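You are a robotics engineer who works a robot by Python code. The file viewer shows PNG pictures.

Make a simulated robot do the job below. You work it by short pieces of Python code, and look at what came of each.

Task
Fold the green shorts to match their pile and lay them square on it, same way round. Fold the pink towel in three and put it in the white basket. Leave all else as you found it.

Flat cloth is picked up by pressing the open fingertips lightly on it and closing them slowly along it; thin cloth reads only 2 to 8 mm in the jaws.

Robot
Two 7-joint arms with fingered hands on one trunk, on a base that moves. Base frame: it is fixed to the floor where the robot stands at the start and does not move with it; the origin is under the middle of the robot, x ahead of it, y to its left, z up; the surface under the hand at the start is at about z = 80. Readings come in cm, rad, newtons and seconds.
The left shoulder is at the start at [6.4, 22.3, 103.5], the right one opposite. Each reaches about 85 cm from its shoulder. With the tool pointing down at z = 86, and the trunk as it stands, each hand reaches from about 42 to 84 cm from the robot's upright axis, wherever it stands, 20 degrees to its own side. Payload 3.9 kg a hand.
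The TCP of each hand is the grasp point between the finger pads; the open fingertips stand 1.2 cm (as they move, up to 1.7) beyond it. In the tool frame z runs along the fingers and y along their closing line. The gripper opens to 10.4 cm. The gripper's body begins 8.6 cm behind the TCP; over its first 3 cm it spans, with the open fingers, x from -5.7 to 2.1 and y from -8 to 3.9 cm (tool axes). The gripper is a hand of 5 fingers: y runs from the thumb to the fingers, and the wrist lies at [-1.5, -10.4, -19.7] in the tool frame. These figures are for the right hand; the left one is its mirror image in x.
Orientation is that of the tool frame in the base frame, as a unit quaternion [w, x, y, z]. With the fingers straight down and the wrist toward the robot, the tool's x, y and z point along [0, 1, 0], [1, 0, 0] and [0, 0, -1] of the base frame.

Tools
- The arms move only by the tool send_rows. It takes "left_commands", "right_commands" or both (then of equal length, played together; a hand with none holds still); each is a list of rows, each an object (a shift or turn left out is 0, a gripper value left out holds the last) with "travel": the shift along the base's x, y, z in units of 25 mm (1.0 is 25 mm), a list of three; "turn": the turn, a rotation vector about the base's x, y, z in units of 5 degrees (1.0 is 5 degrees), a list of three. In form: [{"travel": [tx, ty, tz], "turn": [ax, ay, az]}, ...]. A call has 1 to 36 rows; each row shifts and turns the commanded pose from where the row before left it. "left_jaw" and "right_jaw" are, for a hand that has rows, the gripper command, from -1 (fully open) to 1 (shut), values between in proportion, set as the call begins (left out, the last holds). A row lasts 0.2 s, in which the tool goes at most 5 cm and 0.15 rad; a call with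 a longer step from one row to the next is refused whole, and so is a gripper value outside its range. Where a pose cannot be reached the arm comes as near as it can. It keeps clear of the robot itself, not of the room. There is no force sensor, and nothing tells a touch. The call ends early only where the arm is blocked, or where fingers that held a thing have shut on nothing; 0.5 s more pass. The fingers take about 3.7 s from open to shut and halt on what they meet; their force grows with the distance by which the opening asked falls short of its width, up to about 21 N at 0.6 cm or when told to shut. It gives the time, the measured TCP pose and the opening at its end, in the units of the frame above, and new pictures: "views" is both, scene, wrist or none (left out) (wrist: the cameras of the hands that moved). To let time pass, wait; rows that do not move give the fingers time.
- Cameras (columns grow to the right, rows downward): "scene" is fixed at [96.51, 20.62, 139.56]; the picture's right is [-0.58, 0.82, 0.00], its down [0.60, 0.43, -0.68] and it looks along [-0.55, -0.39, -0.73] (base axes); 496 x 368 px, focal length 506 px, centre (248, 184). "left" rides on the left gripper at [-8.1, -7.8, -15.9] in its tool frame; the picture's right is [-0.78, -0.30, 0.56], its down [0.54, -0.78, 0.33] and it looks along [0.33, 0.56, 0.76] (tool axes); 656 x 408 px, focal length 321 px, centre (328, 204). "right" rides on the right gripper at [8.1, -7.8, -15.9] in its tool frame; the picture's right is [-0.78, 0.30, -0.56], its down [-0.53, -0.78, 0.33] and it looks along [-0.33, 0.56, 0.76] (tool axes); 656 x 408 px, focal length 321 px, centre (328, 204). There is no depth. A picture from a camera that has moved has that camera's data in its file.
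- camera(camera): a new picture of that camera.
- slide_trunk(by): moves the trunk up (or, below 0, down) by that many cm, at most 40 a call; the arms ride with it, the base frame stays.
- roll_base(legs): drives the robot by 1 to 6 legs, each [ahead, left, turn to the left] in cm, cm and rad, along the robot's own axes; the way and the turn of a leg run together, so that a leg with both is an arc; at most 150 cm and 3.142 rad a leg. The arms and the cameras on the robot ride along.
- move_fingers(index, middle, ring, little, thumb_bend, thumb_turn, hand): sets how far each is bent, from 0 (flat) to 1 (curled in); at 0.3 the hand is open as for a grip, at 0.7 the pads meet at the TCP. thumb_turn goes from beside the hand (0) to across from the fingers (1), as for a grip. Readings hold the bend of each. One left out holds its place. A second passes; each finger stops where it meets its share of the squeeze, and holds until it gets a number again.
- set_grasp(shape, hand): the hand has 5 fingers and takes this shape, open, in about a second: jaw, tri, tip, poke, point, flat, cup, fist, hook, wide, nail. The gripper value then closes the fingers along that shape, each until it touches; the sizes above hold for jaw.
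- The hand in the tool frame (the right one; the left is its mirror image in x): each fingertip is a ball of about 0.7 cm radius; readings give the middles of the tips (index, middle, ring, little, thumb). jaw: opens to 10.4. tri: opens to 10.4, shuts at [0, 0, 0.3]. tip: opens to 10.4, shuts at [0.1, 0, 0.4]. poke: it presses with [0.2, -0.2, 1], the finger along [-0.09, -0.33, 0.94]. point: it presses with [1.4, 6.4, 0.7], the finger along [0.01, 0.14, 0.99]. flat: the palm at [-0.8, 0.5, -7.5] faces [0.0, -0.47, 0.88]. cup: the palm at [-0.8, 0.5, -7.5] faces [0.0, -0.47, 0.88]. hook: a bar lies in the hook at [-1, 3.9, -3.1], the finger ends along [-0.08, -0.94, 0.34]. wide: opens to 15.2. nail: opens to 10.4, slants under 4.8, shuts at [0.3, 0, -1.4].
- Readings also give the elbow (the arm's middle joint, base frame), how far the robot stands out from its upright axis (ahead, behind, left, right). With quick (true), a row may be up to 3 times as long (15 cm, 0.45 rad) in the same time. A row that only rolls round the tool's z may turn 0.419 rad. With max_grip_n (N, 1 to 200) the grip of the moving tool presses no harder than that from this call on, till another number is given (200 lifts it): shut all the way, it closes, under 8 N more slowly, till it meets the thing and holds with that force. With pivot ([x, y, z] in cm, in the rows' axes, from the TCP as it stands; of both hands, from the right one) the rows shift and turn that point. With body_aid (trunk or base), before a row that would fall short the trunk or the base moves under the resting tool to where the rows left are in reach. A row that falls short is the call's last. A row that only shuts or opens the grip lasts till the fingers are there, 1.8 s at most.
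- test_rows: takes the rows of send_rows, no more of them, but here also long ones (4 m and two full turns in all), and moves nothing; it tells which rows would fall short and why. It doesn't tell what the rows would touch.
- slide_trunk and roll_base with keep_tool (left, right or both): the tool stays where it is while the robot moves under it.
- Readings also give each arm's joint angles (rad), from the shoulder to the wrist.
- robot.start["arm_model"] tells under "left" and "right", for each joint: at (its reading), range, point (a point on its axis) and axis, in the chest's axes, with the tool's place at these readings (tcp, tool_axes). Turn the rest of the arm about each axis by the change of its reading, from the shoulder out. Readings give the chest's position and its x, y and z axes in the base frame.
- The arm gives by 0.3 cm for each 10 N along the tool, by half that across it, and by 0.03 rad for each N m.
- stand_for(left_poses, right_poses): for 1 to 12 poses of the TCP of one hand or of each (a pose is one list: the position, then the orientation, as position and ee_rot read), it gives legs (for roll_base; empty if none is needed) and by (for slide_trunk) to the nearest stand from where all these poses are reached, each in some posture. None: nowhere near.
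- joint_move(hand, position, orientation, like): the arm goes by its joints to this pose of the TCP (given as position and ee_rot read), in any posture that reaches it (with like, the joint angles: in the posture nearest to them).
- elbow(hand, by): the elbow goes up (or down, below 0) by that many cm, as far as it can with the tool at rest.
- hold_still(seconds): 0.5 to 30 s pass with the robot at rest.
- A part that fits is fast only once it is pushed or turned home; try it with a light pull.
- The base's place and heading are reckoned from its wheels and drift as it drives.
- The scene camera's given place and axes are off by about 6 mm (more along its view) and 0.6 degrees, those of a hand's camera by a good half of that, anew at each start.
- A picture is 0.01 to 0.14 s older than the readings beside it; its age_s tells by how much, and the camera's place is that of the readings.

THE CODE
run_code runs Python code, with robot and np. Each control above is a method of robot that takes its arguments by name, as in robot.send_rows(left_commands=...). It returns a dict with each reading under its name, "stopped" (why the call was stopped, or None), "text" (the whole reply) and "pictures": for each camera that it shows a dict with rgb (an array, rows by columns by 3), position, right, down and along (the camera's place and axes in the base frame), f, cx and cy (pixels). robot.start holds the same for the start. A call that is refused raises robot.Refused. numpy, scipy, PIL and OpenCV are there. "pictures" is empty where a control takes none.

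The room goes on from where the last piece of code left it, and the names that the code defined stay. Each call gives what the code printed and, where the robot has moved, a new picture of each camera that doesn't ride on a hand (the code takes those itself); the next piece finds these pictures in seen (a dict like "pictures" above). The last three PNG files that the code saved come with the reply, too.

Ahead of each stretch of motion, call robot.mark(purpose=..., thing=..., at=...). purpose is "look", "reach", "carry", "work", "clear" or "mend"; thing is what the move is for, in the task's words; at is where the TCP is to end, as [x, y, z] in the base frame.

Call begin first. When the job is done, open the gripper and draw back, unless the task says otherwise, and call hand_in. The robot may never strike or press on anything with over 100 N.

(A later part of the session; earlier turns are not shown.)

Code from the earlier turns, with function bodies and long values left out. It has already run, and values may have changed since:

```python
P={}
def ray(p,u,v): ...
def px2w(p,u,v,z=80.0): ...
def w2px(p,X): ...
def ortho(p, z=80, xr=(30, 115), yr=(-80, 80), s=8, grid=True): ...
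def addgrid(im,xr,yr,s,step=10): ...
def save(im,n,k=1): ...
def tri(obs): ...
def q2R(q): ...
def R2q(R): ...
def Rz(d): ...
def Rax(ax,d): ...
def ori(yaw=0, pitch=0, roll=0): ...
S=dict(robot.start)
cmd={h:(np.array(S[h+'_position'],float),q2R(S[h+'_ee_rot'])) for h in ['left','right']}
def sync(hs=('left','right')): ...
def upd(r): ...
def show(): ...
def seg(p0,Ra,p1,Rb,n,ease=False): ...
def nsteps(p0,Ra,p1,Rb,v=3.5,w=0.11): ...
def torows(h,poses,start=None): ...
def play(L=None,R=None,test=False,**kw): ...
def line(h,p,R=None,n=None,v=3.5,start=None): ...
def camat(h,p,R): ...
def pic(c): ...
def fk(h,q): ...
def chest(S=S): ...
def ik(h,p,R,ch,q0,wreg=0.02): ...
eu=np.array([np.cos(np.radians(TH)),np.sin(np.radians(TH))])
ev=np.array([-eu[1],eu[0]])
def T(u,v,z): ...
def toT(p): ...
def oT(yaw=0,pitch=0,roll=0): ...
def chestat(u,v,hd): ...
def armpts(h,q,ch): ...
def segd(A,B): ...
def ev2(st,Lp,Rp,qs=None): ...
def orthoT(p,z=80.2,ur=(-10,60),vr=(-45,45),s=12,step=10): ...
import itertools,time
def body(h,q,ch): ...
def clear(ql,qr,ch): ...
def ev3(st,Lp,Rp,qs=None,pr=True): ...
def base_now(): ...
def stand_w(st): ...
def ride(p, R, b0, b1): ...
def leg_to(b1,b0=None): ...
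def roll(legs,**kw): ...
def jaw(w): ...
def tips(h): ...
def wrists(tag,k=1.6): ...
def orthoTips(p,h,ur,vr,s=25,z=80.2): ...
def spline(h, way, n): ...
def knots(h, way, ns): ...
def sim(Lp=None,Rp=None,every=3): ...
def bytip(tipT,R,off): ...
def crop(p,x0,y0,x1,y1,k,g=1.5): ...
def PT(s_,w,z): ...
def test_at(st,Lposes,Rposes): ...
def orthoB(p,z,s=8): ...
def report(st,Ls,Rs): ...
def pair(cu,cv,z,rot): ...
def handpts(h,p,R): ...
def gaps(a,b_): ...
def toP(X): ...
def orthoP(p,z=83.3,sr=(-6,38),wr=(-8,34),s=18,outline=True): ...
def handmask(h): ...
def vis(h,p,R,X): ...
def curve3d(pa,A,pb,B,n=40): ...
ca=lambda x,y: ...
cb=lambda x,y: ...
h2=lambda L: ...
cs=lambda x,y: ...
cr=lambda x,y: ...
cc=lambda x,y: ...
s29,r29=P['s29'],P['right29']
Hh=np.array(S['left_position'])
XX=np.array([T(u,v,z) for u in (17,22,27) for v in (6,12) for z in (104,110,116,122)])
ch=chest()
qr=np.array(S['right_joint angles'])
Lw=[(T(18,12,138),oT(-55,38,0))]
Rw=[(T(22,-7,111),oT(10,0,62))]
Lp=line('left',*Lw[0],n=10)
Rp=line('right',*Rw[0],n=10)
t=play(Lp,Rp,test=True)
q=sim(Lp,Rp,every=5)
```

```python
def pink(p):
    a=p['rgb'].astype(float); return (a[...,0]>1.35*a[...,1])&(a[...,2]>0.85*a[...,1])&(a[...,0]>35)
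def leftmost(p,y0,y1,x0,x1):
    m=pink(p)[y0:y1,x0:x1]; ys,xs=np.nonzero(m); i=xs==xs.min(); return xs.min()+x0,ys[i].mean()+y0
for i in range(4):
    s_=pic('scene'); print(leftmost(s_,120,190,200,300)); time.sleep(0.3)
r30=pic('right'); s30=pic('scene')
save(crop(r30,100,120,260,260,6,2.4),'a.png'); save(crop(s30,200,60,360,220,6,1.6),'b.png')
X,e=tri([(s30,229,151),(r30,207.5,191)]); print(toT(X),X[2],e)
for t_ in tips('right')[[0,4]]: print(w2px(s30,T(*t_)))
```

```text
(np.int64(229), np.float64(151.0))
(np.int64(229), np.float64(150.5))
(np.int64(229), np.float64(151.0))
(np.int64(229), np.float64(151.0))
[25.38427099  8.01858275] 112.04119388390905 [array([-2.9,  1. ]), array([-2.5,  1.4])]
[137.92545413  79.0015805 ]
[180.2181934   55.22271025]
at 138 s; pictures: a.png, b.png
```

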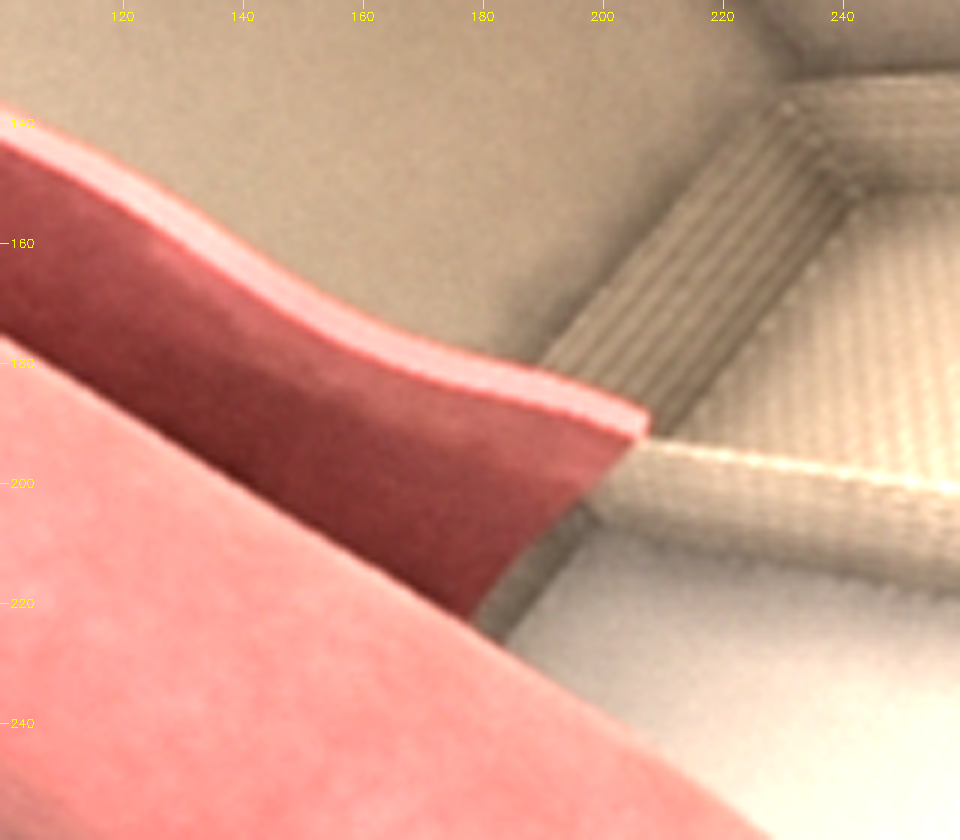

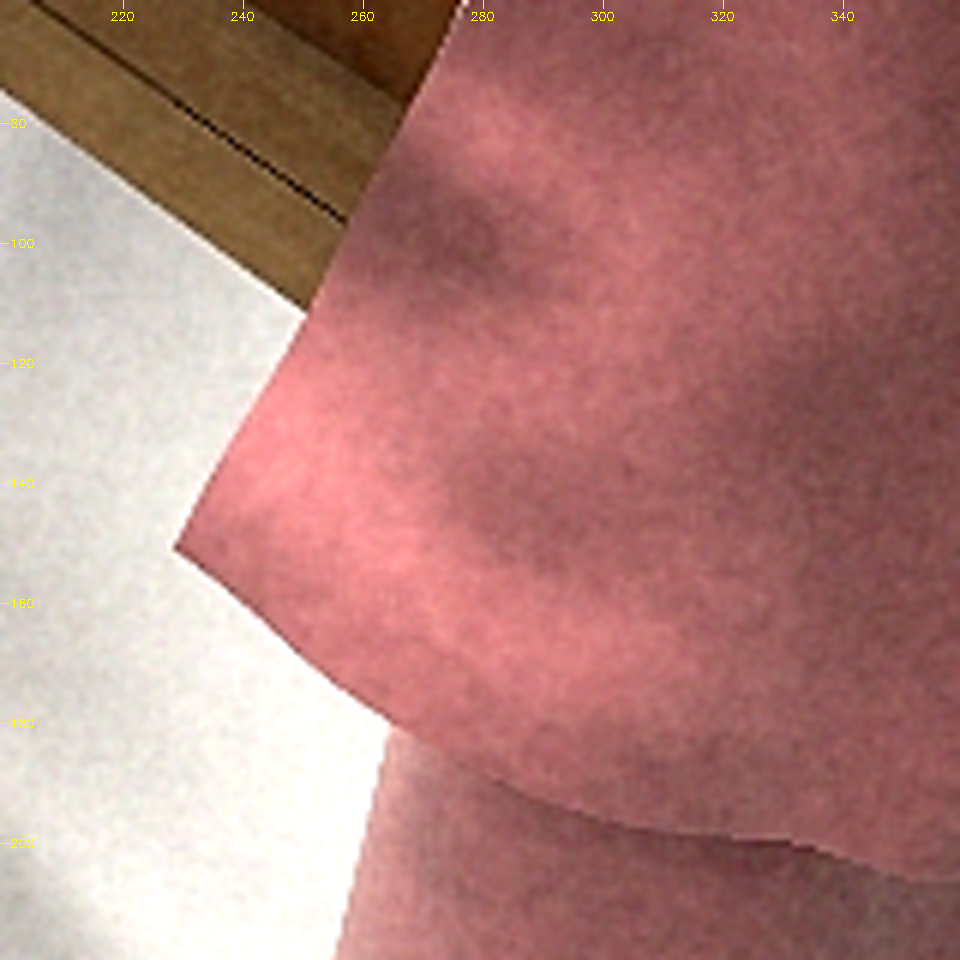

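```python
d=np.array([-3,4.])
C2,e=tri([(s30,*(np.array([228.7,150.7])+d)),(r30,207.3,190.5)]); print(toT(C2),C2[2],e)
c1=lambda x,y:tuple(np.array([200+x/6-.5,60+y/6-.5])+d); c2=lambda x,y:(100+x/6-.5,120+y/6-.5)
E1=curve3d(r30,[c2(*p) for p in [(648,427),(560,392),(450,367),(350,330),(250,267),(120,180)]],s30,[c1(*p) for p in [(173,548),(240,425),(305,315),(350,220),(410,105),(465,0),(560,-200)]]); print(E1)
E2=curve3d(r30,[c2(*p) for p in [(645,437),(580,505),(520,560),(472,618)]],s30,[c1(*p) for p in [(173,548),(250,605),(320,675),(395,725),(500,785),(640,830),(800,845)]]); print(E2)
print(np.linalg.norm(C2-np.array(S['left_position'])))
```

```text
[25.62009509  8.13966468] 111.95074610823735 [array([-0.9,  0.3]), array([-0.8,  0.5])]
[[2.560e+01 8.100e+00 1.119e+02 1.100e+00]
 [2.530e+01 8.500e+00 1.131e+02 0.000e+00]
 [2.450e+01 8.800e+00 1.145e+02 0.000e+00]
 [2.410e+01 9.100e+00 1.157e+02 1.000e-01]
 [2.400e+01 9.600e+00 1.171e+02 1.000e-01]
 [2.390e+01 1.030e+01 1.187e+02 0.000e+00]]
[[2.550e+01 8.100e+00 1.119e+02 1.000e-01]
 [2.480e+01 1.050e+01 1.107e+02 0.000e+00]
 [2.400e+01 1.240e+01 1.100e+02 0.000e+00]
 [2.310e+01 1.350e+01 1.094e+02 1.000e-01]]
27.487525726708828
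at 138 s; pictures: none, as the robot has not moved
```

```python
def vT(u,v,z): return np.r_[u*eu+v*ev,z]
e1d=vT(-0.33,0.25,0.91); ld=vT(-0.33,0.86,-0.38)
yv=np.cross(ld,e1d); yv/=np.linalg.norm(yv); zv=ld-0.12*e1d; zv-=yv*(zv@yv); zv/=np.linalg.norm(zv); Rg=np.stack([np.cross(yv,zv),yv,zv],1)
print(np.round(Rg.T,2),yv@vT(1,0,0))
pg=C2+2.5*ld+2.6*e1d-0.35*zv+0.6*yv
Rw=[(pg-6*zv,Rg),(pg,Rg)]; Rp=knots('right',Rw,[7,5])
t=play(R=Rp,test=True); q=sim(None,Rp); print(q)
if 'every row' in t['text']:
    robot.mark(purpose='reach',thing='pink towel',at=[float(x) for x in pg])
    r=play(R=Rp,right_jaw=jaw(3.2)); show()
    P['right31']=pic('right'); save(crop(P['right31'],150,120,450,408,3,2.2),'a.png'); save(crop(pic('scene'),130,0,360,220,4,1.6),'b.png')
```

```text
[[-0.28  0.45  0.85]
 [ 0.96  0.21  0.2 ]
 [-0.09  0.87 -0.49]] 0.8811653854209378
every row is in reach
right fingertips at the last pose, as now bent (base frame): [[76.5, 6.9, 114.6], [77.0, 6.1, 113.1], [77.5, 5.0, 111.9], [78.3, 3.4, 111.4], [71.0, 5.3, 112.9]]
2  r err 0.0 elb [ -2. -33. 104.] wr [ 20. -21. 122.] clr 23.2
5  r err 0.0 elb [  1. -28. 105.] wr [ 23. -17. 123.] clr 19.1
8  r err 0.0 elb [  2. -27. 105.] wr [ 23. -13. 122.] clr 16.6
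11  r err 0.0 elb [  2. -27. 103.] wr [ 22. -10. 120.] clr 16.3
{'left': array([ 2.405,  0.436, -1.042,  1.117,  1.855, -1.182,  0.049]), 'right': array([ 1.71463048,  0.48641179, -0.93271208,  1.34540797,  1.93431463,
       -0.97186462,  0.59890596])}
t 141.0 stopped None base [16.97, 17.96, -0.242] chest [19.62, 17.36, 104.2] trunk [-16.1, 23.0]
left [67.73, 8.31, 138.03] cmd [ 67.72   8.08 138.  ] rot err 0.006 w 0.0 q [2.405, 0.438, -1.042, 1.119, 1.854, -1.183, 0.051] elb [54.5, 44.3, 122.6]
right [73.91, 5.65, 113.69] cmd [ 73.84   5.47 113.66] rot err 0.005 w 3.23 q [1.723, 0.492, -0.941, 1.361, 1.93, -0.962, 0.62] elb [43.1, -26.0, 103.6]
at 142 s; pictures: scene, a.png, b.png
```

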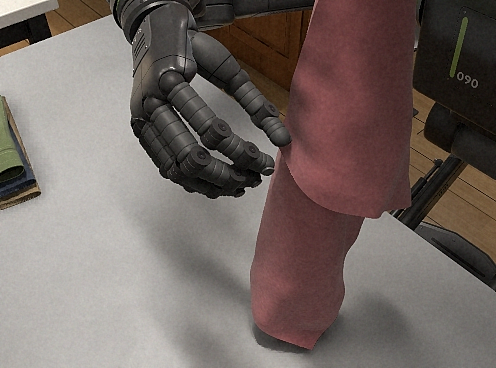

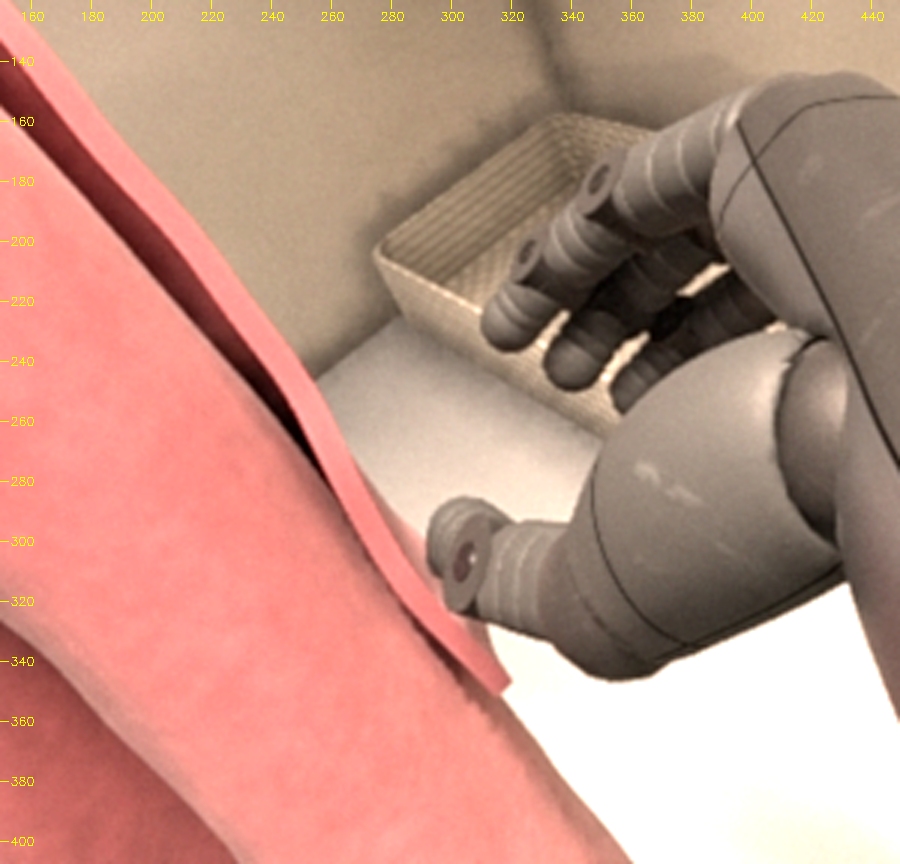

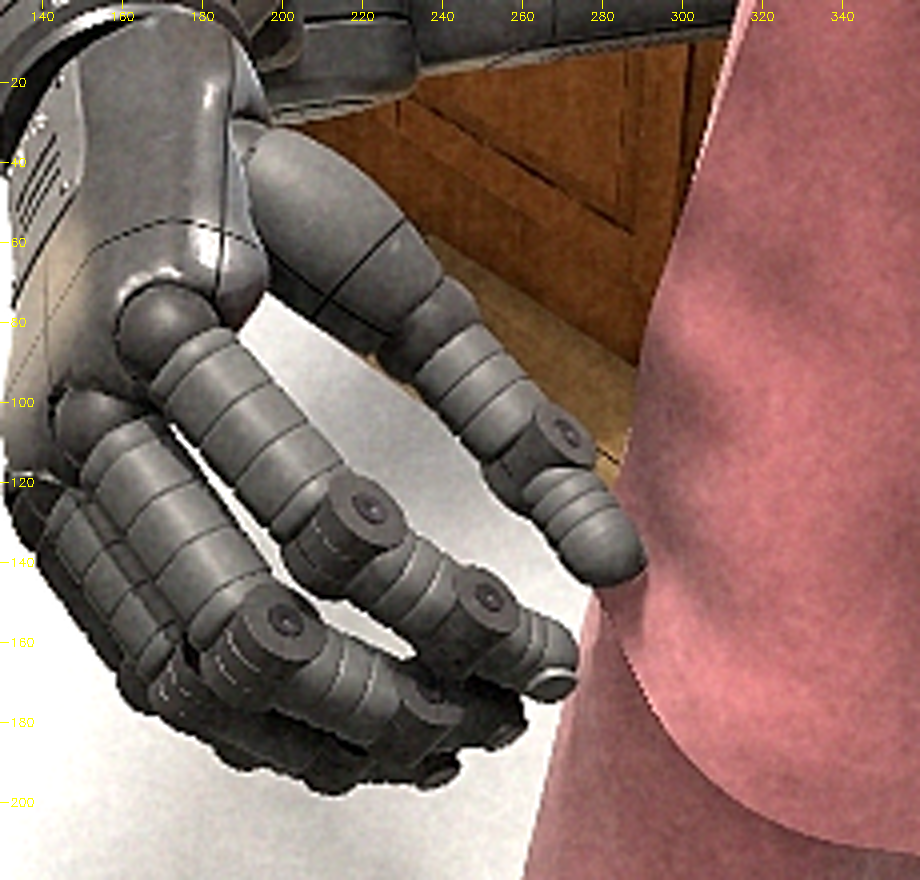

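```python
robot.mark(purpose='mend',thing='pink towel',at=[float(x) for x in pg-6.5*zv])
r=play(R=line('right',pg-6.5*zv,Rg,n=5),right_jaw=jaw(4.5)); show(); time.sleep(2)
r32=pic('right'); s32=pic('scene')
save(crop(r32,130,120,430,408,3,2.2),'a.png'); save(crop(s32,130,0,360,220,4,1.6),'b.png')
for t_ in tips('right')[[0,1,4]]: print(t_,w2px(s32,T(*t_)),w2px(r32,T(*t_)))
```

```text
t 143.3 stopped None base [16.97, 17.96, -0.242] chest [19.63, 17.34, 104.2] trunk [-16.1, 23.0]
left [67.75, 8.29, 138.02] cmd [ 67.72   8.08 138.  ] rot err 0.006 w 0.0 q [2.405, 0.438, -1.042, 1.119, 1.854, -1.183, 0.051] elb [54.5, 44.3, 122.6]
right [74.48, -0.09, 116.79] cmd [ 74.41  -0.18 116.82] rot err 0.005 w 4.51 q [1.773, 0.506, -0.867, 1.194, 2.002, -1.119, 0.506] elb [42.7, -26.4, 105.2]
[ 28.69   7.43 117.68] [180.52338983 109.57060773] [326.3146264  221.69158044]
[ 29.53   6.78 116.35] [167.18151254 125.04980922] [347.9811529  231.71271484]
[ 23.68   4.58 116.05] [213.42026394  81.80361145] [303.63724421 314.34032939]
at 146 s; pictures: scene, a.png, b.png
```

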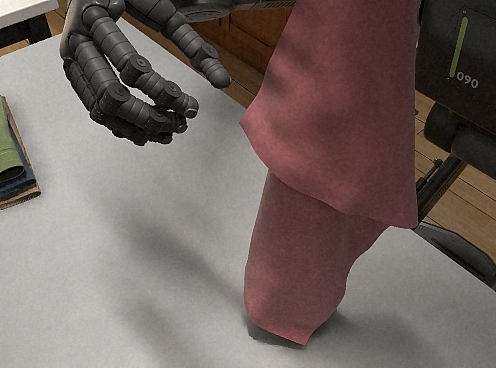

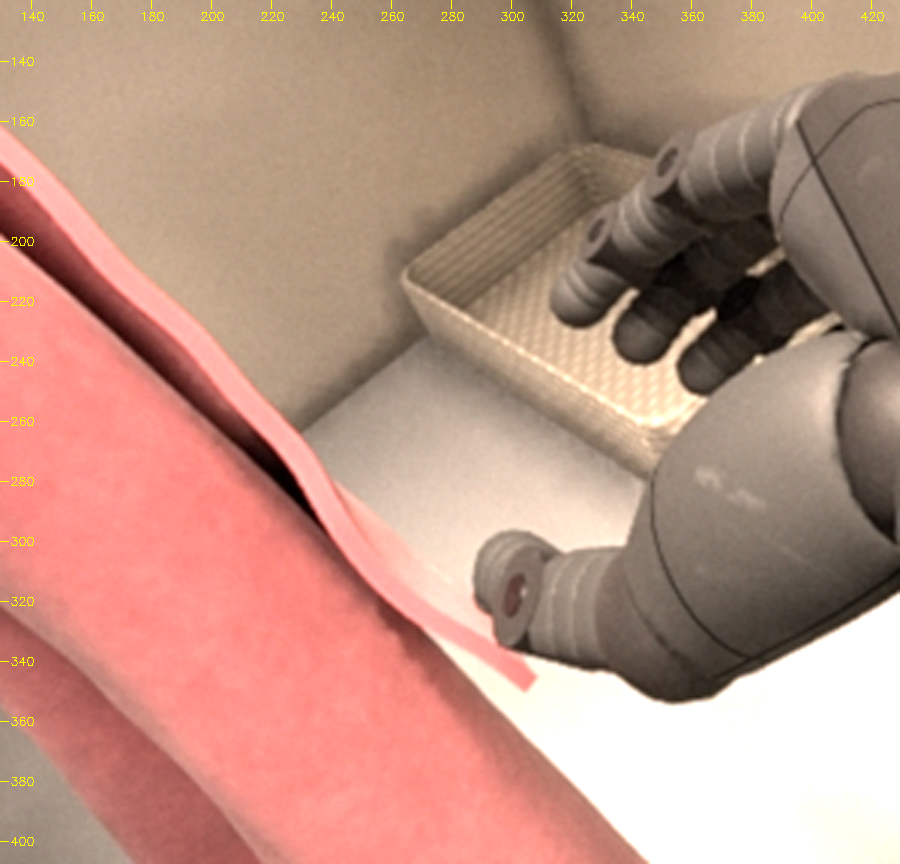

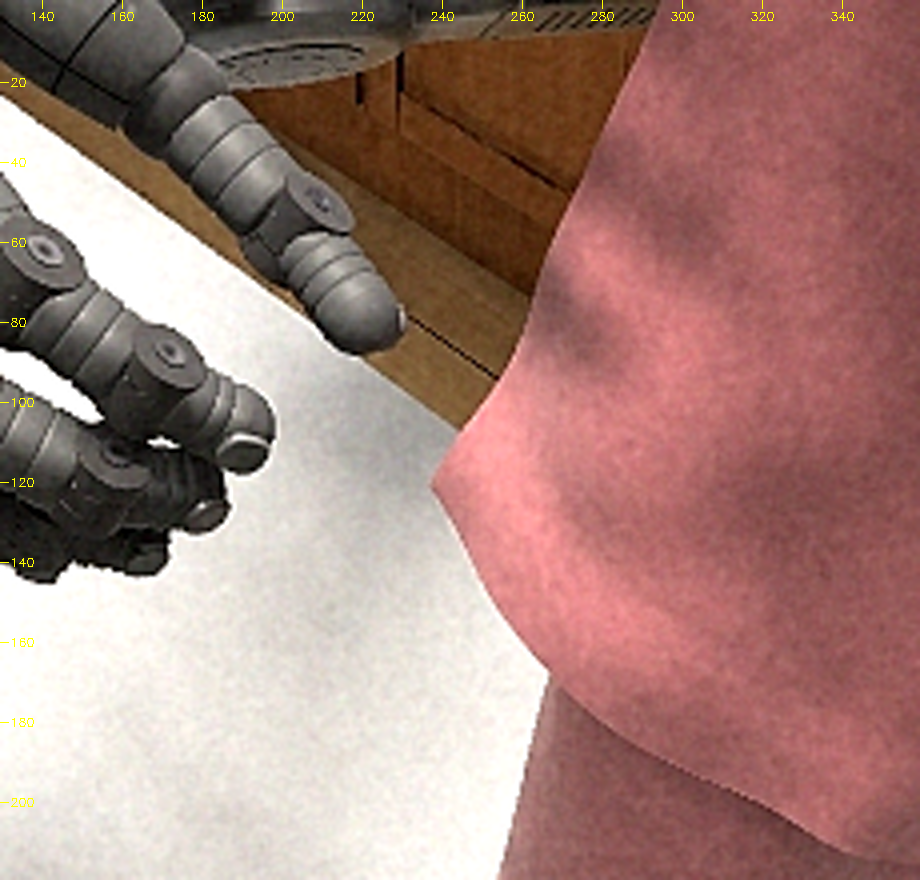

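```python
for i in range(3):
    s_=pic('scene'); print(leftmost(s_,100,190,225,300)); time.sleep(0.3)
r32=pic('right'); s32=pic('scene')
ds=np.array([-6.5,3.5]); dr=np.array([3.5,3.5])
C2,e=tri([(s32,*(np.array([237,120.5])+ds)),(r32,*(np.array([306.5,347.5])+dr))]); print(toT(C2),C2[2],e)
c1=lambda x,y:tuple(np.array([130+x/4-.5,y/4-.5])+ds); c2=lambda x,y:tuple(np.array([130+x/3-.5,120+y/3-.5])+dr)
E1=curve3d(r32,[c2(*p) for p in [(530,683),(460,645),(385,590),(335,520),(300,455),(220,360),(110,255)]],s32,[c1(*p) for p in [(430,485),(465,420),(500,380),(525,330),(548,250),(600,140),(658,0),(720,-200)]]); print(E1)
print('long edge, by length:')
for uv in [c1(460,540),c1(495,605),c1(548,668),c1(620,740)]:
    print([np.round(np.r_[toT(px2w(s32,*uv,z)),z],1).tolist() for z in (109,110,111,112)])
save(crop(r32,130,120,430,408,3,2.2),'a.png'); save(s32['rgb'],'b.png',2)
```

```text
(np.int64(236), np.float64(127.0))
(np.int64(232), np.float64(142.5))
(np.int64(234), np.float64(152.5))
[22.9803529   5.62834863] 112.02884295295586 [array([-0.3,  0.1]), array([-0.4,  0.1])]
[[2.300e+01 5.700e+00 1.120e+02 2.000e-01]
 [2.240e+01 6.200e+00 1.138e+02 0.000e+00]
 [2.190e+01 7.000e+00 1.156e+02 0.000e+00]
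 [2.200e+01 7.700e+00 1.172e+02 1.000e-01]
 [2.230e+01 8.300e+00 1.185e+02 0.000e+00]
 [2.220e+01 9.200e+00 1.207e+02 1.000e-01]
 [2.190e+01 9.900e+00 1.232e+02 1.000e-01]]
long edge, by length:
[[21.5, 4.8, 109.0], [22.2, 5.6, 110.0], [22.9, 6.5, 111.0], [23.6, 7.3, 112.0]]
[[22.3, 6.9, 109.0], [22.9, 7.7, 110.0], [23.6, 8.5, 111.0], [24.3, 9.2, 112.0]]
[[22.7, 9.1, 109.0], [23.3, 9.8, 110.0], [24.0, 10.5, 111.0], [24.7, 11.2, 112.0]]
[[22.9, 11.6, 109.0], [23.6, 12.2, 110.0], [24.2, 12.8, 111.0], [24.9, 13.5, 112.0]]
at 150 s; pictures: a.png, b.png
```

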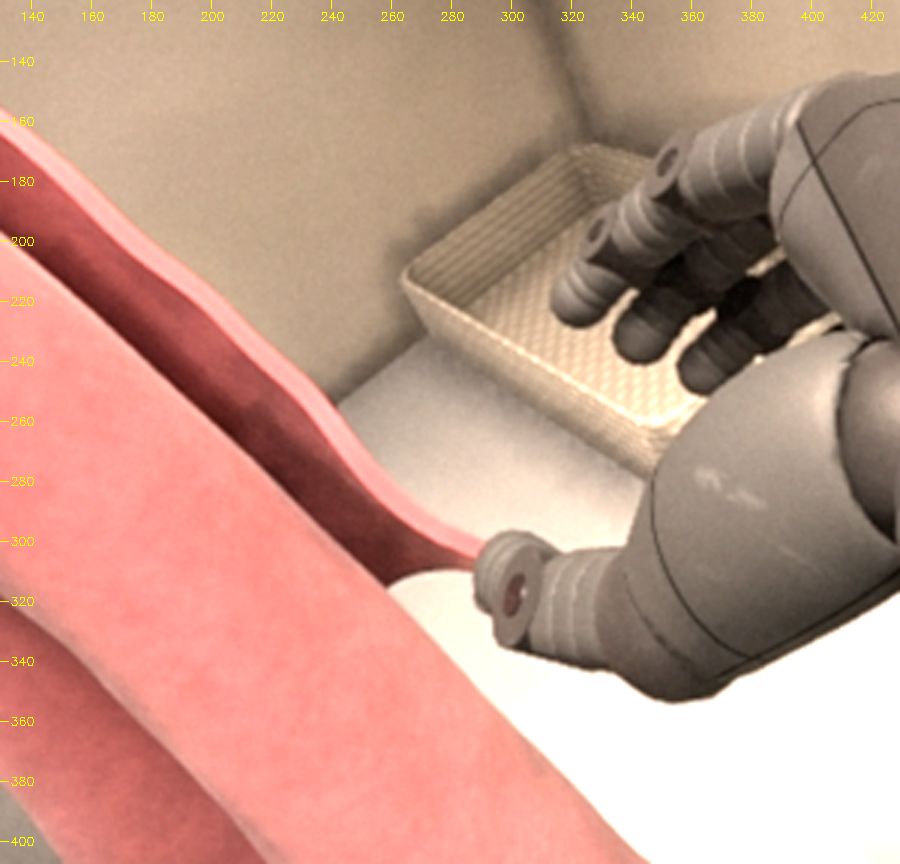

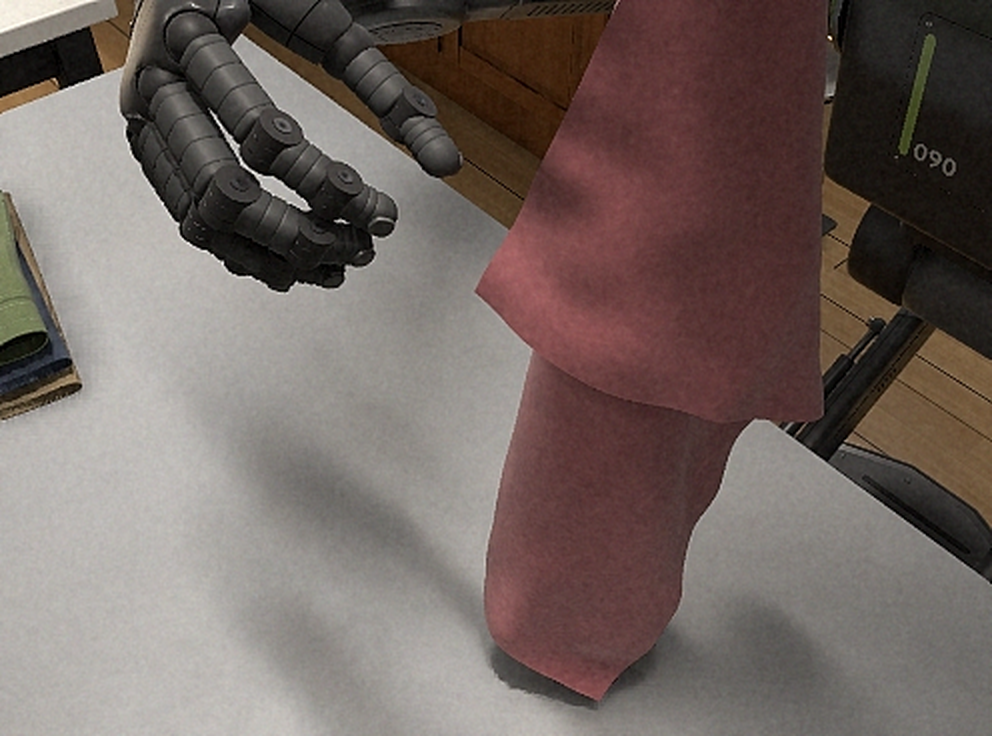

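```python
r=robot.hold_still(seconds=4); upd(r)
for i in range(7):
    s_=pic('scene'); print(leftmost(s_,100,190,215,300),s_['age_s']); time.sleep(0.2)
r33=pic('right'); s33=pic('scene')
save(crop(r33,130,120,430,408,3,2.2),'a.png'); save(crop(s33,130,0,360,220,4,1.6),'b.png')
```

```text
(np.int64(235), np.float64(141.0)) 0.05
(np.int64(235), np.float64(141.0)) 0.05
(np.int64(235), np.float64(141.0)) 0.05
(np.int64(235), np.float64(141.0)) 0.05
(np.int64(235), np.float64(141.0)) 0.05
(np.int64(235), np.float64(141.0)) 0.05
(np.int64(235), np.float64(141.0)) 0.05
at 157 s; pictures: scene, a.png, b.png
```

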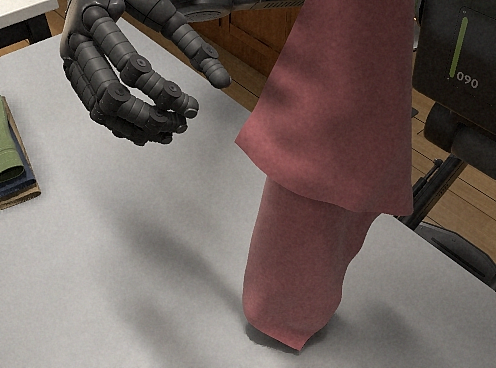

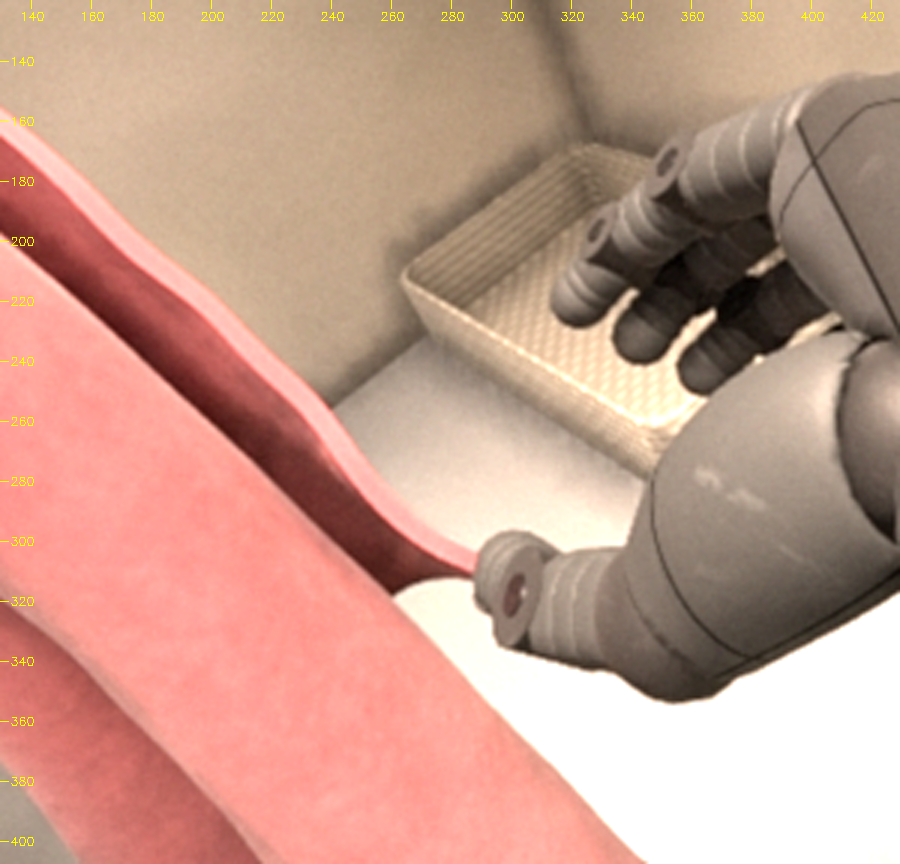

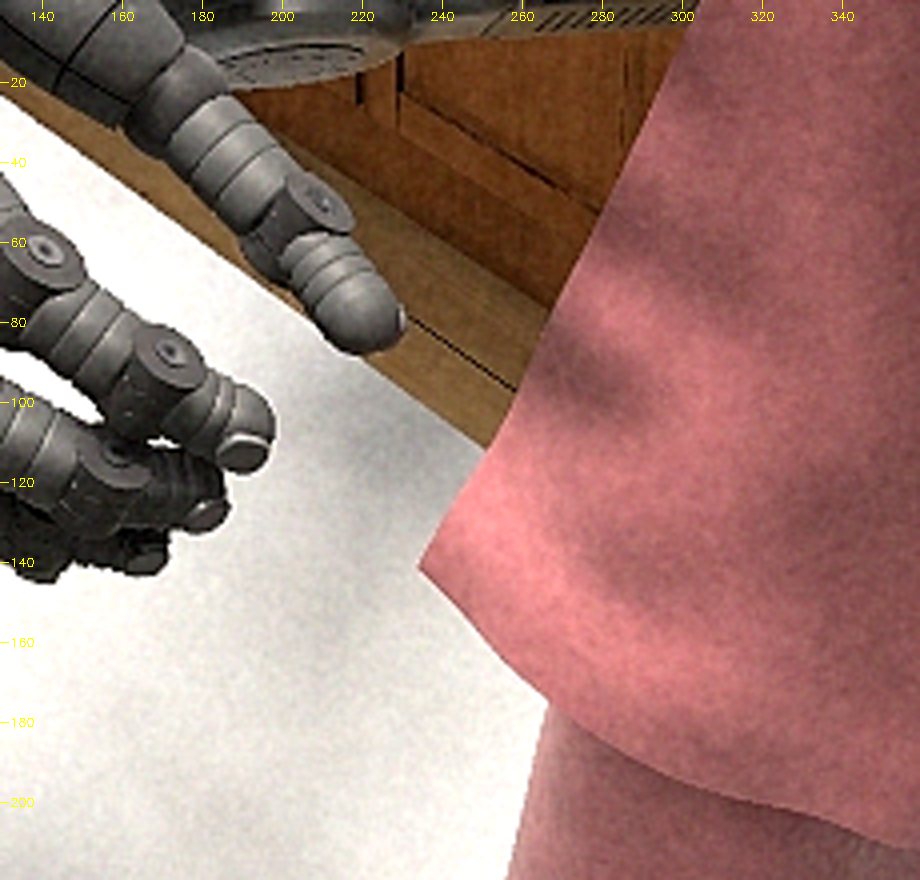

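```python
eRr=[c2(*p) for p in [(540,595),(475,565),(420,530),(375,480),(335,420),(300,385),(200,298),(130,245),(0,122)]]
eSs=[c1(*p) for p in [(418,567),(445,515),(490,450),(520,390),(550,310),(600,210),(650,95),(690,0)]]
E1=curve3d(s33,eSs,r33,eRr); print(E1)
eB=[c2(*p) for p in [(540,590),(475,579),(440,579),(410,586),(392,596)]]
print(curve3d(r33,eB,s33,[c1(*p) for p in [(418,567),(460,610),(500,660),(548,700),(620,750),(700,785),(830,818)]]))
# cone silhouettes: rays at the corner's height
for z in (112,114):
    print('cone, right cam',[np.round(np.r_[toT(px2w(r33,*c2(*p),z)),z],1).tolist() for p in [(300,512),(392,596),(480,680)]], toT(r33['position']),r33['position'][2])
print(tips('right'))
```

```text
[[2.460e+01 7.300e+00 1.118e+02 1.300e+00]
 [2.400e+01 7.500e+00 1.130e+02 1.000e-01]
 [2.340e+01 8.100e+00 1.147e+02 1.000e-01]
 [2.320e+01 8.700e+00 1.164e+02 0.000e+00]
 [2.320e+01 9.500e+00 1.186e+02 1.000e-01]
 [2.280e+01 1.020e+01 1.208e+02 1.000e-01]
 [2.230e+01 1.070e+01 1.229e+02 2.000e-01]
 [2.200e+01 1.120e+01 1.246e+02 1.000e-01]]
[[2.460e+01 7.400e+00 1.118e+02 0.000e+00]
 [2.400e+01 1.060e+01 1.102e+02 0.000e+00]
 [2.350e+01 1.210e+01 1.096e+02 0.000e+00]
 [2.280e+01 1.310e+01 1.092e+02 0.000e+00]
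 [2.230e+01 1.360e+01 1.088e+02 1.000e-01]]
cone, right cam [[21.8, 15.3, 112.0], [22.1, 10.4, 112.0], [22.3, 6.7, 112.0]] [21.15852841 -7.76238853] 129.85
cone, right cam [[21.8, 12.7, 114.0], [22.0, 8.3, 114.0], [22.2, 5.1, 114.0]] [21.15852841 -7.76238853] 129.85
[[ 28.66   7.48 117.72]
 [ 29.5    6.83 116.39]
 [ 30.16   5.95 115.03]
 [ 31.17   4.55 114.43]
 [ 23.66   4.63 116.09]]
at 157 s; pictures: none, as the robot has not moved
```

```python
Rg2=Rz(-10)@Rg; th=[0,-3.0,0.33]
Rw=[bytip((21.6,5.3,115.0),Rg2,th),bytip((21.8,8.3,113.8),Rg2,th),bytip((22.6,9.9,113.2),Rg2,th)]
Rp=knots('right',Rw,[4,5,4]); t=play(R=Rp,test=True)
if 'every row' in t['text']:
    robot.mark(purpose='reach',thing='pink towel',at=[float(x) for x in Rw[-1][0]])
    r=play(R=Rp); show(); print(tips('right'))
    P['right34']=pic('right'); save(crop(P['right34'],150,120,450,408,3,2.2),'a.png'); save(crop(pic('scene'),130,0,360,220,4,1.6),'b.png')
```

```text
every row is in reach
right fingertips at the last pose, as now bent (base frame): [[77.4, 5.7, 114.9], [77.9, 4.8, 113.5], [78.2, 3.7, 112.2], [78.5, 2.0, 111.6], [71.7, 5.1, 113.2]]
t 160.4 stopped None base [16.97, 17.96, -0.242] chest [19.62, 17.35, 104.18] trunk [-16.1, 23.0]
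left [67.74, 8.31, 138.03] cmd [ 67.72   8.08 138.  ] rot err 0.006 w 0.0 q [2.407, 0.438, -1.042, 1.117, 1.854, -1.183, 0.051] elb [54.5, 44.3, 122.6]
right [74.71, 4.95, 113.98] cmd [ 74.61   4.79 113.97] rot err 0.003 w 4.51 q [1.761, 0.559, -1.014, 1.484, 1.745, -0.846, 0.876] elb [41.7, -27.6, 104.6]
[[ 27.99  11.99 114.88]
 [ 28.72  11.2  113.55]
 [ 29.21  10.21 112.19]
 [ 29.98   8.65 111.61]
 [ 22.58  10.02 113.23]]
at 161 s; pictures: scene, a.png, b.png
```

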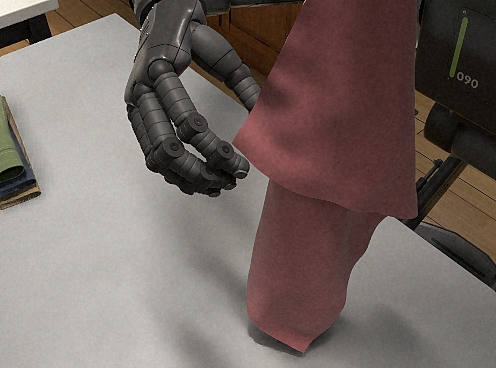

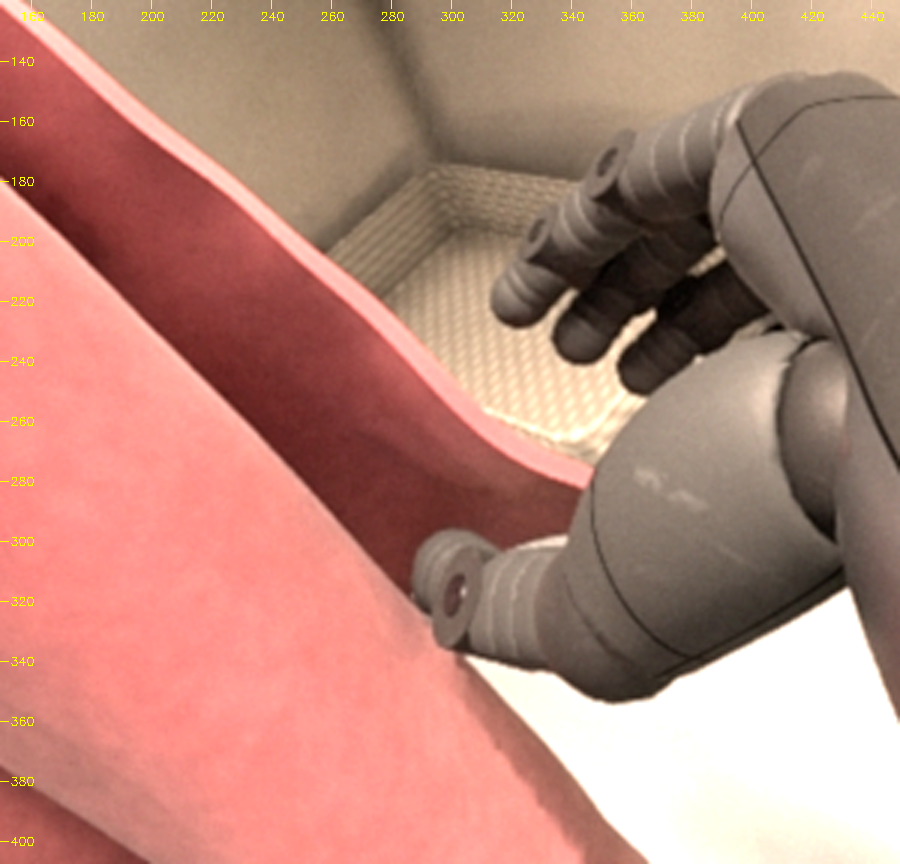

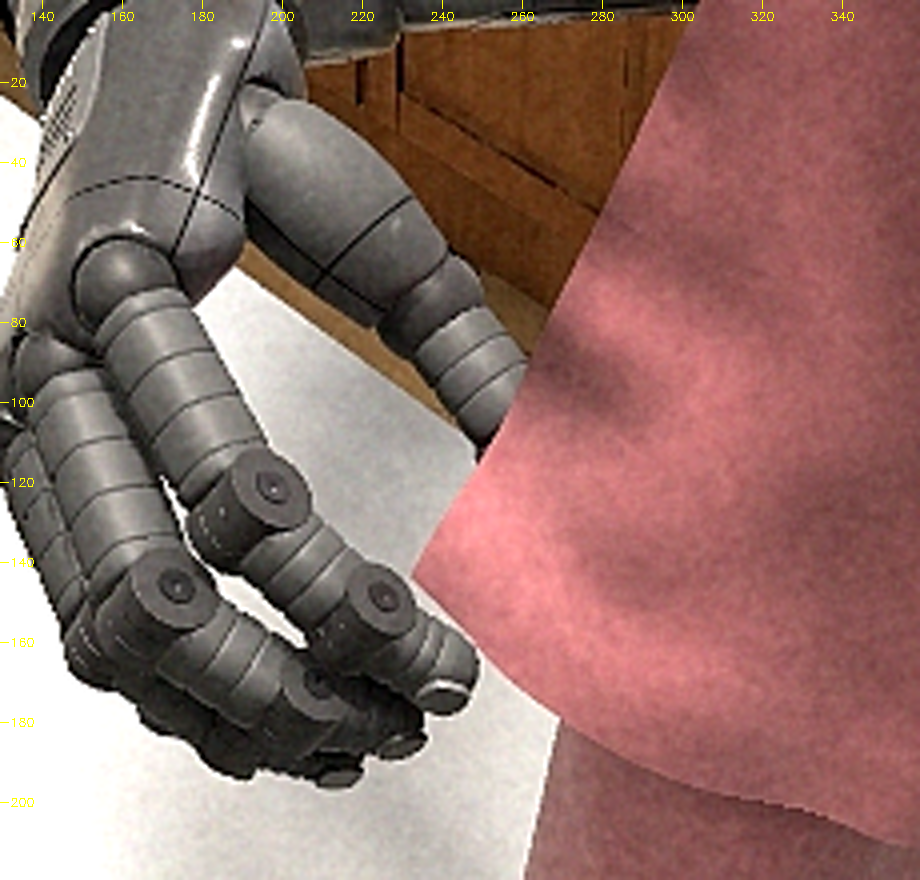

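```python
p1=cmd['right'][0]-1.2*Rg2[:,1]
robot.mark(purpose='work',thing='pink towel',at=[float(x) for x in p1])
Rp=seg(*cmd['right'],p1,Rg2,7); r=play(R=Rp+[Rp[-1]]*2,right_jaw=1); show(); print(S['right_fingertips'])
print('span',np.linalg.norm(np.array(S['left_position'])-S['right_position']))
P['right35']=pic('right'); save(crop(P['right35'],150,120,450,408,3,2.2),'a.png'); save(crop(pic('scene'),130,0,360,220,4,1.6),'b.png')
```

```text
t 163.6 stopped None base [16.97, 17.96, -0.242] chest [19.61, 17.35, 104.18] trunk [-16.1, 23.0]
left [67.74, 8.3, 138.02] cmd [ 67.72   8.08 138.  ] rot err 0.006 w 0.0 q [2.407, 0.438, -1.042, 1.117, 1.854, -1.183, 0.051] elb [54.5, 44.3, 122.6]
right [73.53, 4.87, 113.78] cmd [ 73.43   4.74 113.72] rot err 0.005 w 0.0 q [1.754, 0.59, -1.012, 1.541, 1.733, -0.84, 0.911] elb [41.0, -28.3, 104.4]
[[0.75, 0.45, 0.52], [-1.12, 0.42, 0.53], [-2.78, -0.13, 0.14], [-4.25, 0.2, -1.25], [0.05, -1.07, 0.51]]
span 25.15684002413659
at 164 s; pictures: scene, a.png, b.png
```

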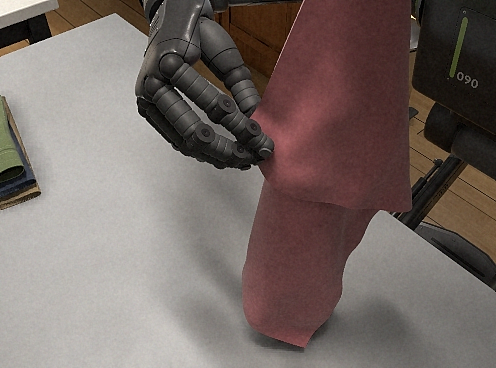

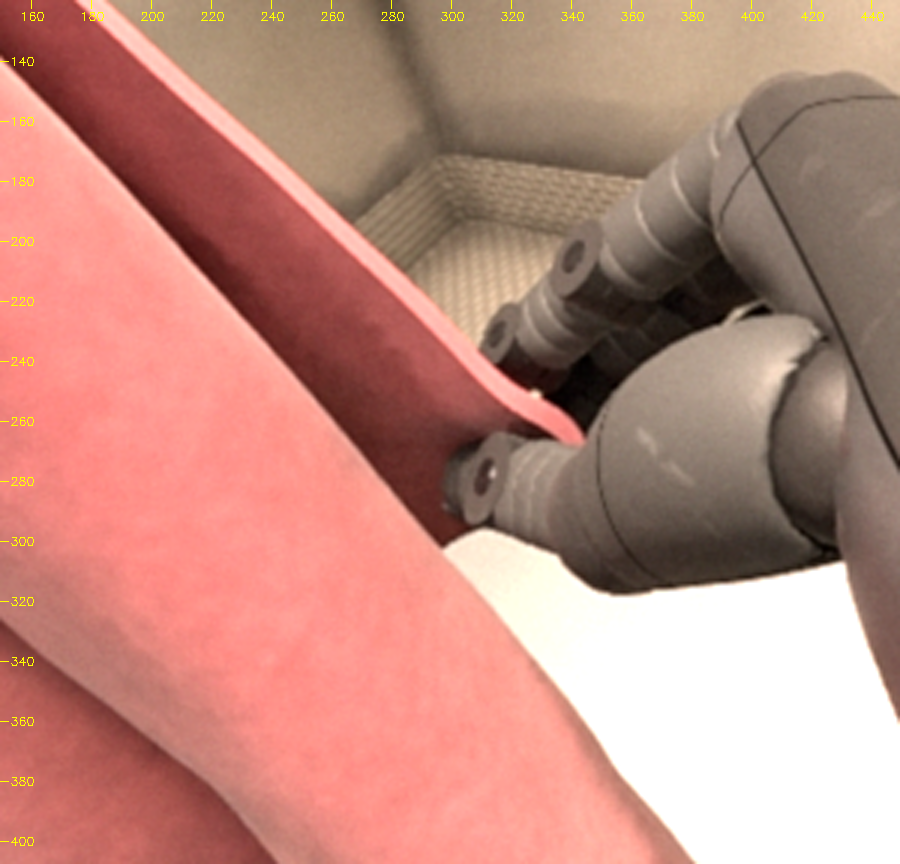

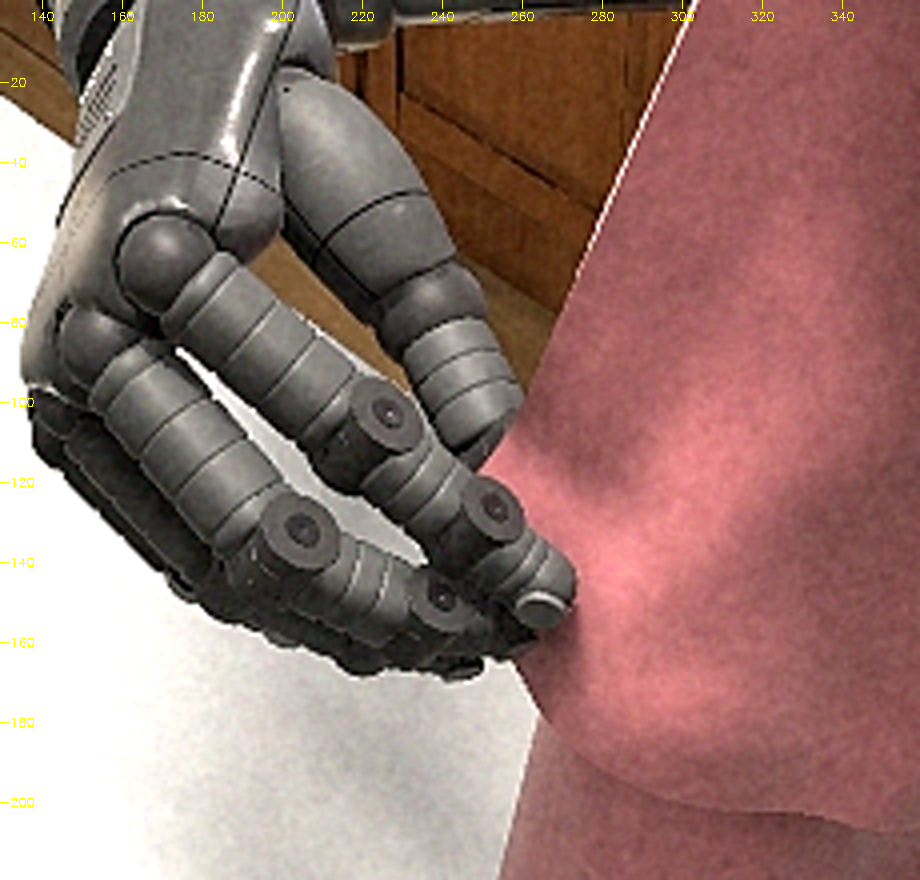

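```python
Lc=[(20.5,12.3,136.5),(23.5,12.4,135),(26,12.5,133.5)]
rel=[(4,-12,-21.0),(2,-21.2,-12.2),(0,-24.9,0)]
Lw=[(T(*c),o) for c,o in zip(Lc,[oT(-58,38,0),oT(-62,40,0),oT(-65,42,0)])]
Rw=[(T(*(np.array(c)+d_)),o) for c,d_,o in zip(Lc,rel,[oT(10,15,52),oT(5,25,35),oT(0,35,15)])]
Lp,Rp=knots('left',Lw,[7,7,8]),knots('right',Rw,[7,7,8])
print(max(np.linalg.norm(a[0]-b_[0]) for a,b_ in zip(Lp,Rp)))
t=play(Lp,Rp,test=True); q=sim(Lp,Rp,every=4); print(q); print([gaps(x,y)[0] for x,y in zip(Lp[::3],Rp[::3])])
if 'every row' in t['text']:
    robot.mark(purpose='work',thing='pink towel',at=[float(x) for x in Rw[-1][0]])
    r=play(Lp,Rp); show(); time.sleep(1)
    wrists('36',1.5); P['s36']=pic('scene'); save(P['s36']['rgb'],'c.png',2)
```

```text
24.979777154619608
every row is in reach
left fingertips at the last pose, as now bent (base frame): [[75.0, 6.2, 133.4], [76.6, 6.9, 133.2], [78.3, 7.3, 133.5], [79.6, 8.3, 134.6], [75.5, 7.2, 132.8]]
right fingertips at the last pose, as now bent (base frame): [[70.7, -17.0, 133.6], [70.3, -18.5, 133.2], [69.6, -20.1, 132.8], [68.9, -21.7, 133.7], [69.4, -17.3, 132.8]]
3  l err 0.0 elb [ -2.  44. 122.] wr [  9.  30. 146.] r err 0.0 elb [ -2. -33. 105.] wr [ 16. -15. 122.] clr 18.2
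7  l err 0.0 elb [ -2.  43. 121.] wr [ 12.  31. 145.] r err 0.0 elb [ -4. -35. 106.] wr [ 14. -19. 124.] clr 20.6
11  l err 0.0 elb [ -1.  43. 120.] wr [ 14.  31. 144.] r err 0.0 elb [ -6. -36. 109.] wr [ 12. -22. 130.] clr 22.4
15  l err 0.0 elb [ -0.  42. 119.] wr [ 16.  32. 143.] r err 0.0 elb [ -6. -36. 113.] wr [ 10. -22. 135.] clr 21.8
19  l err 0.0 elb [  0.  41. 119.] wr [ 18.  32. 142.] r err 0.0 elb [ -6. -34. 117.] wr [  8. -21. 140.] clr 21.6
21  l err 0.0 elb [  1.  41. 118.] wr [ 19.  32. 141.] r err 0.0 elb [ -6. -32. 119.] wr [  7. -19. 143.] clr 21.4
{'left': array([ 2.21525548,  0.33855815, -0.93542249,  0.84129096,  1.98695667,
       -1.16863972, -0.38739113]), 'right': array([ 2.35214193,  0.69558154, -1.11561819,  1.30715987,  1.27810635,
       -1.3191489 ,  0.64826707])}
[(24.7, 'thumb', 'cam'), (26.8, 'thumb', 'cam'), (29.0, 'thumb', 'cam'), (30.6, 'thumb', 'cam'), (31.9, 'thumb', 'thumb'), (31.8, 'thumb', 'thumb'), (31.8, 'thumb', 'thumb'), (31.5, 'thumb', 'cam')]
t 169.3 stopped None base [16.97, 17.96, -0.242] chest [19.59, 17.33, 104.19] trunk [-16.1, 23.0]
left [75.65, 6.88, 133.49] cmd [ 75.61   6.69 133.5 ] rot err 0.006 w 0.0 q [2.208, 0.349, -0.916, 0.866, 1.965, -1.169, -0.367] elb [57.8, 40.8, 118.2]
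right [69.87, -17.44, 133.55] cmd [ 69.76 -17.52 133.5 ] rot err 0.004 w 0.0 q [2.363, 0.693, -1.122, 1.309, 1.278, -1.323, 0.656] elb [33.6, -29.2, 119.2]
at 172 s; pictures: scene, a.png, b.png, c.png
```

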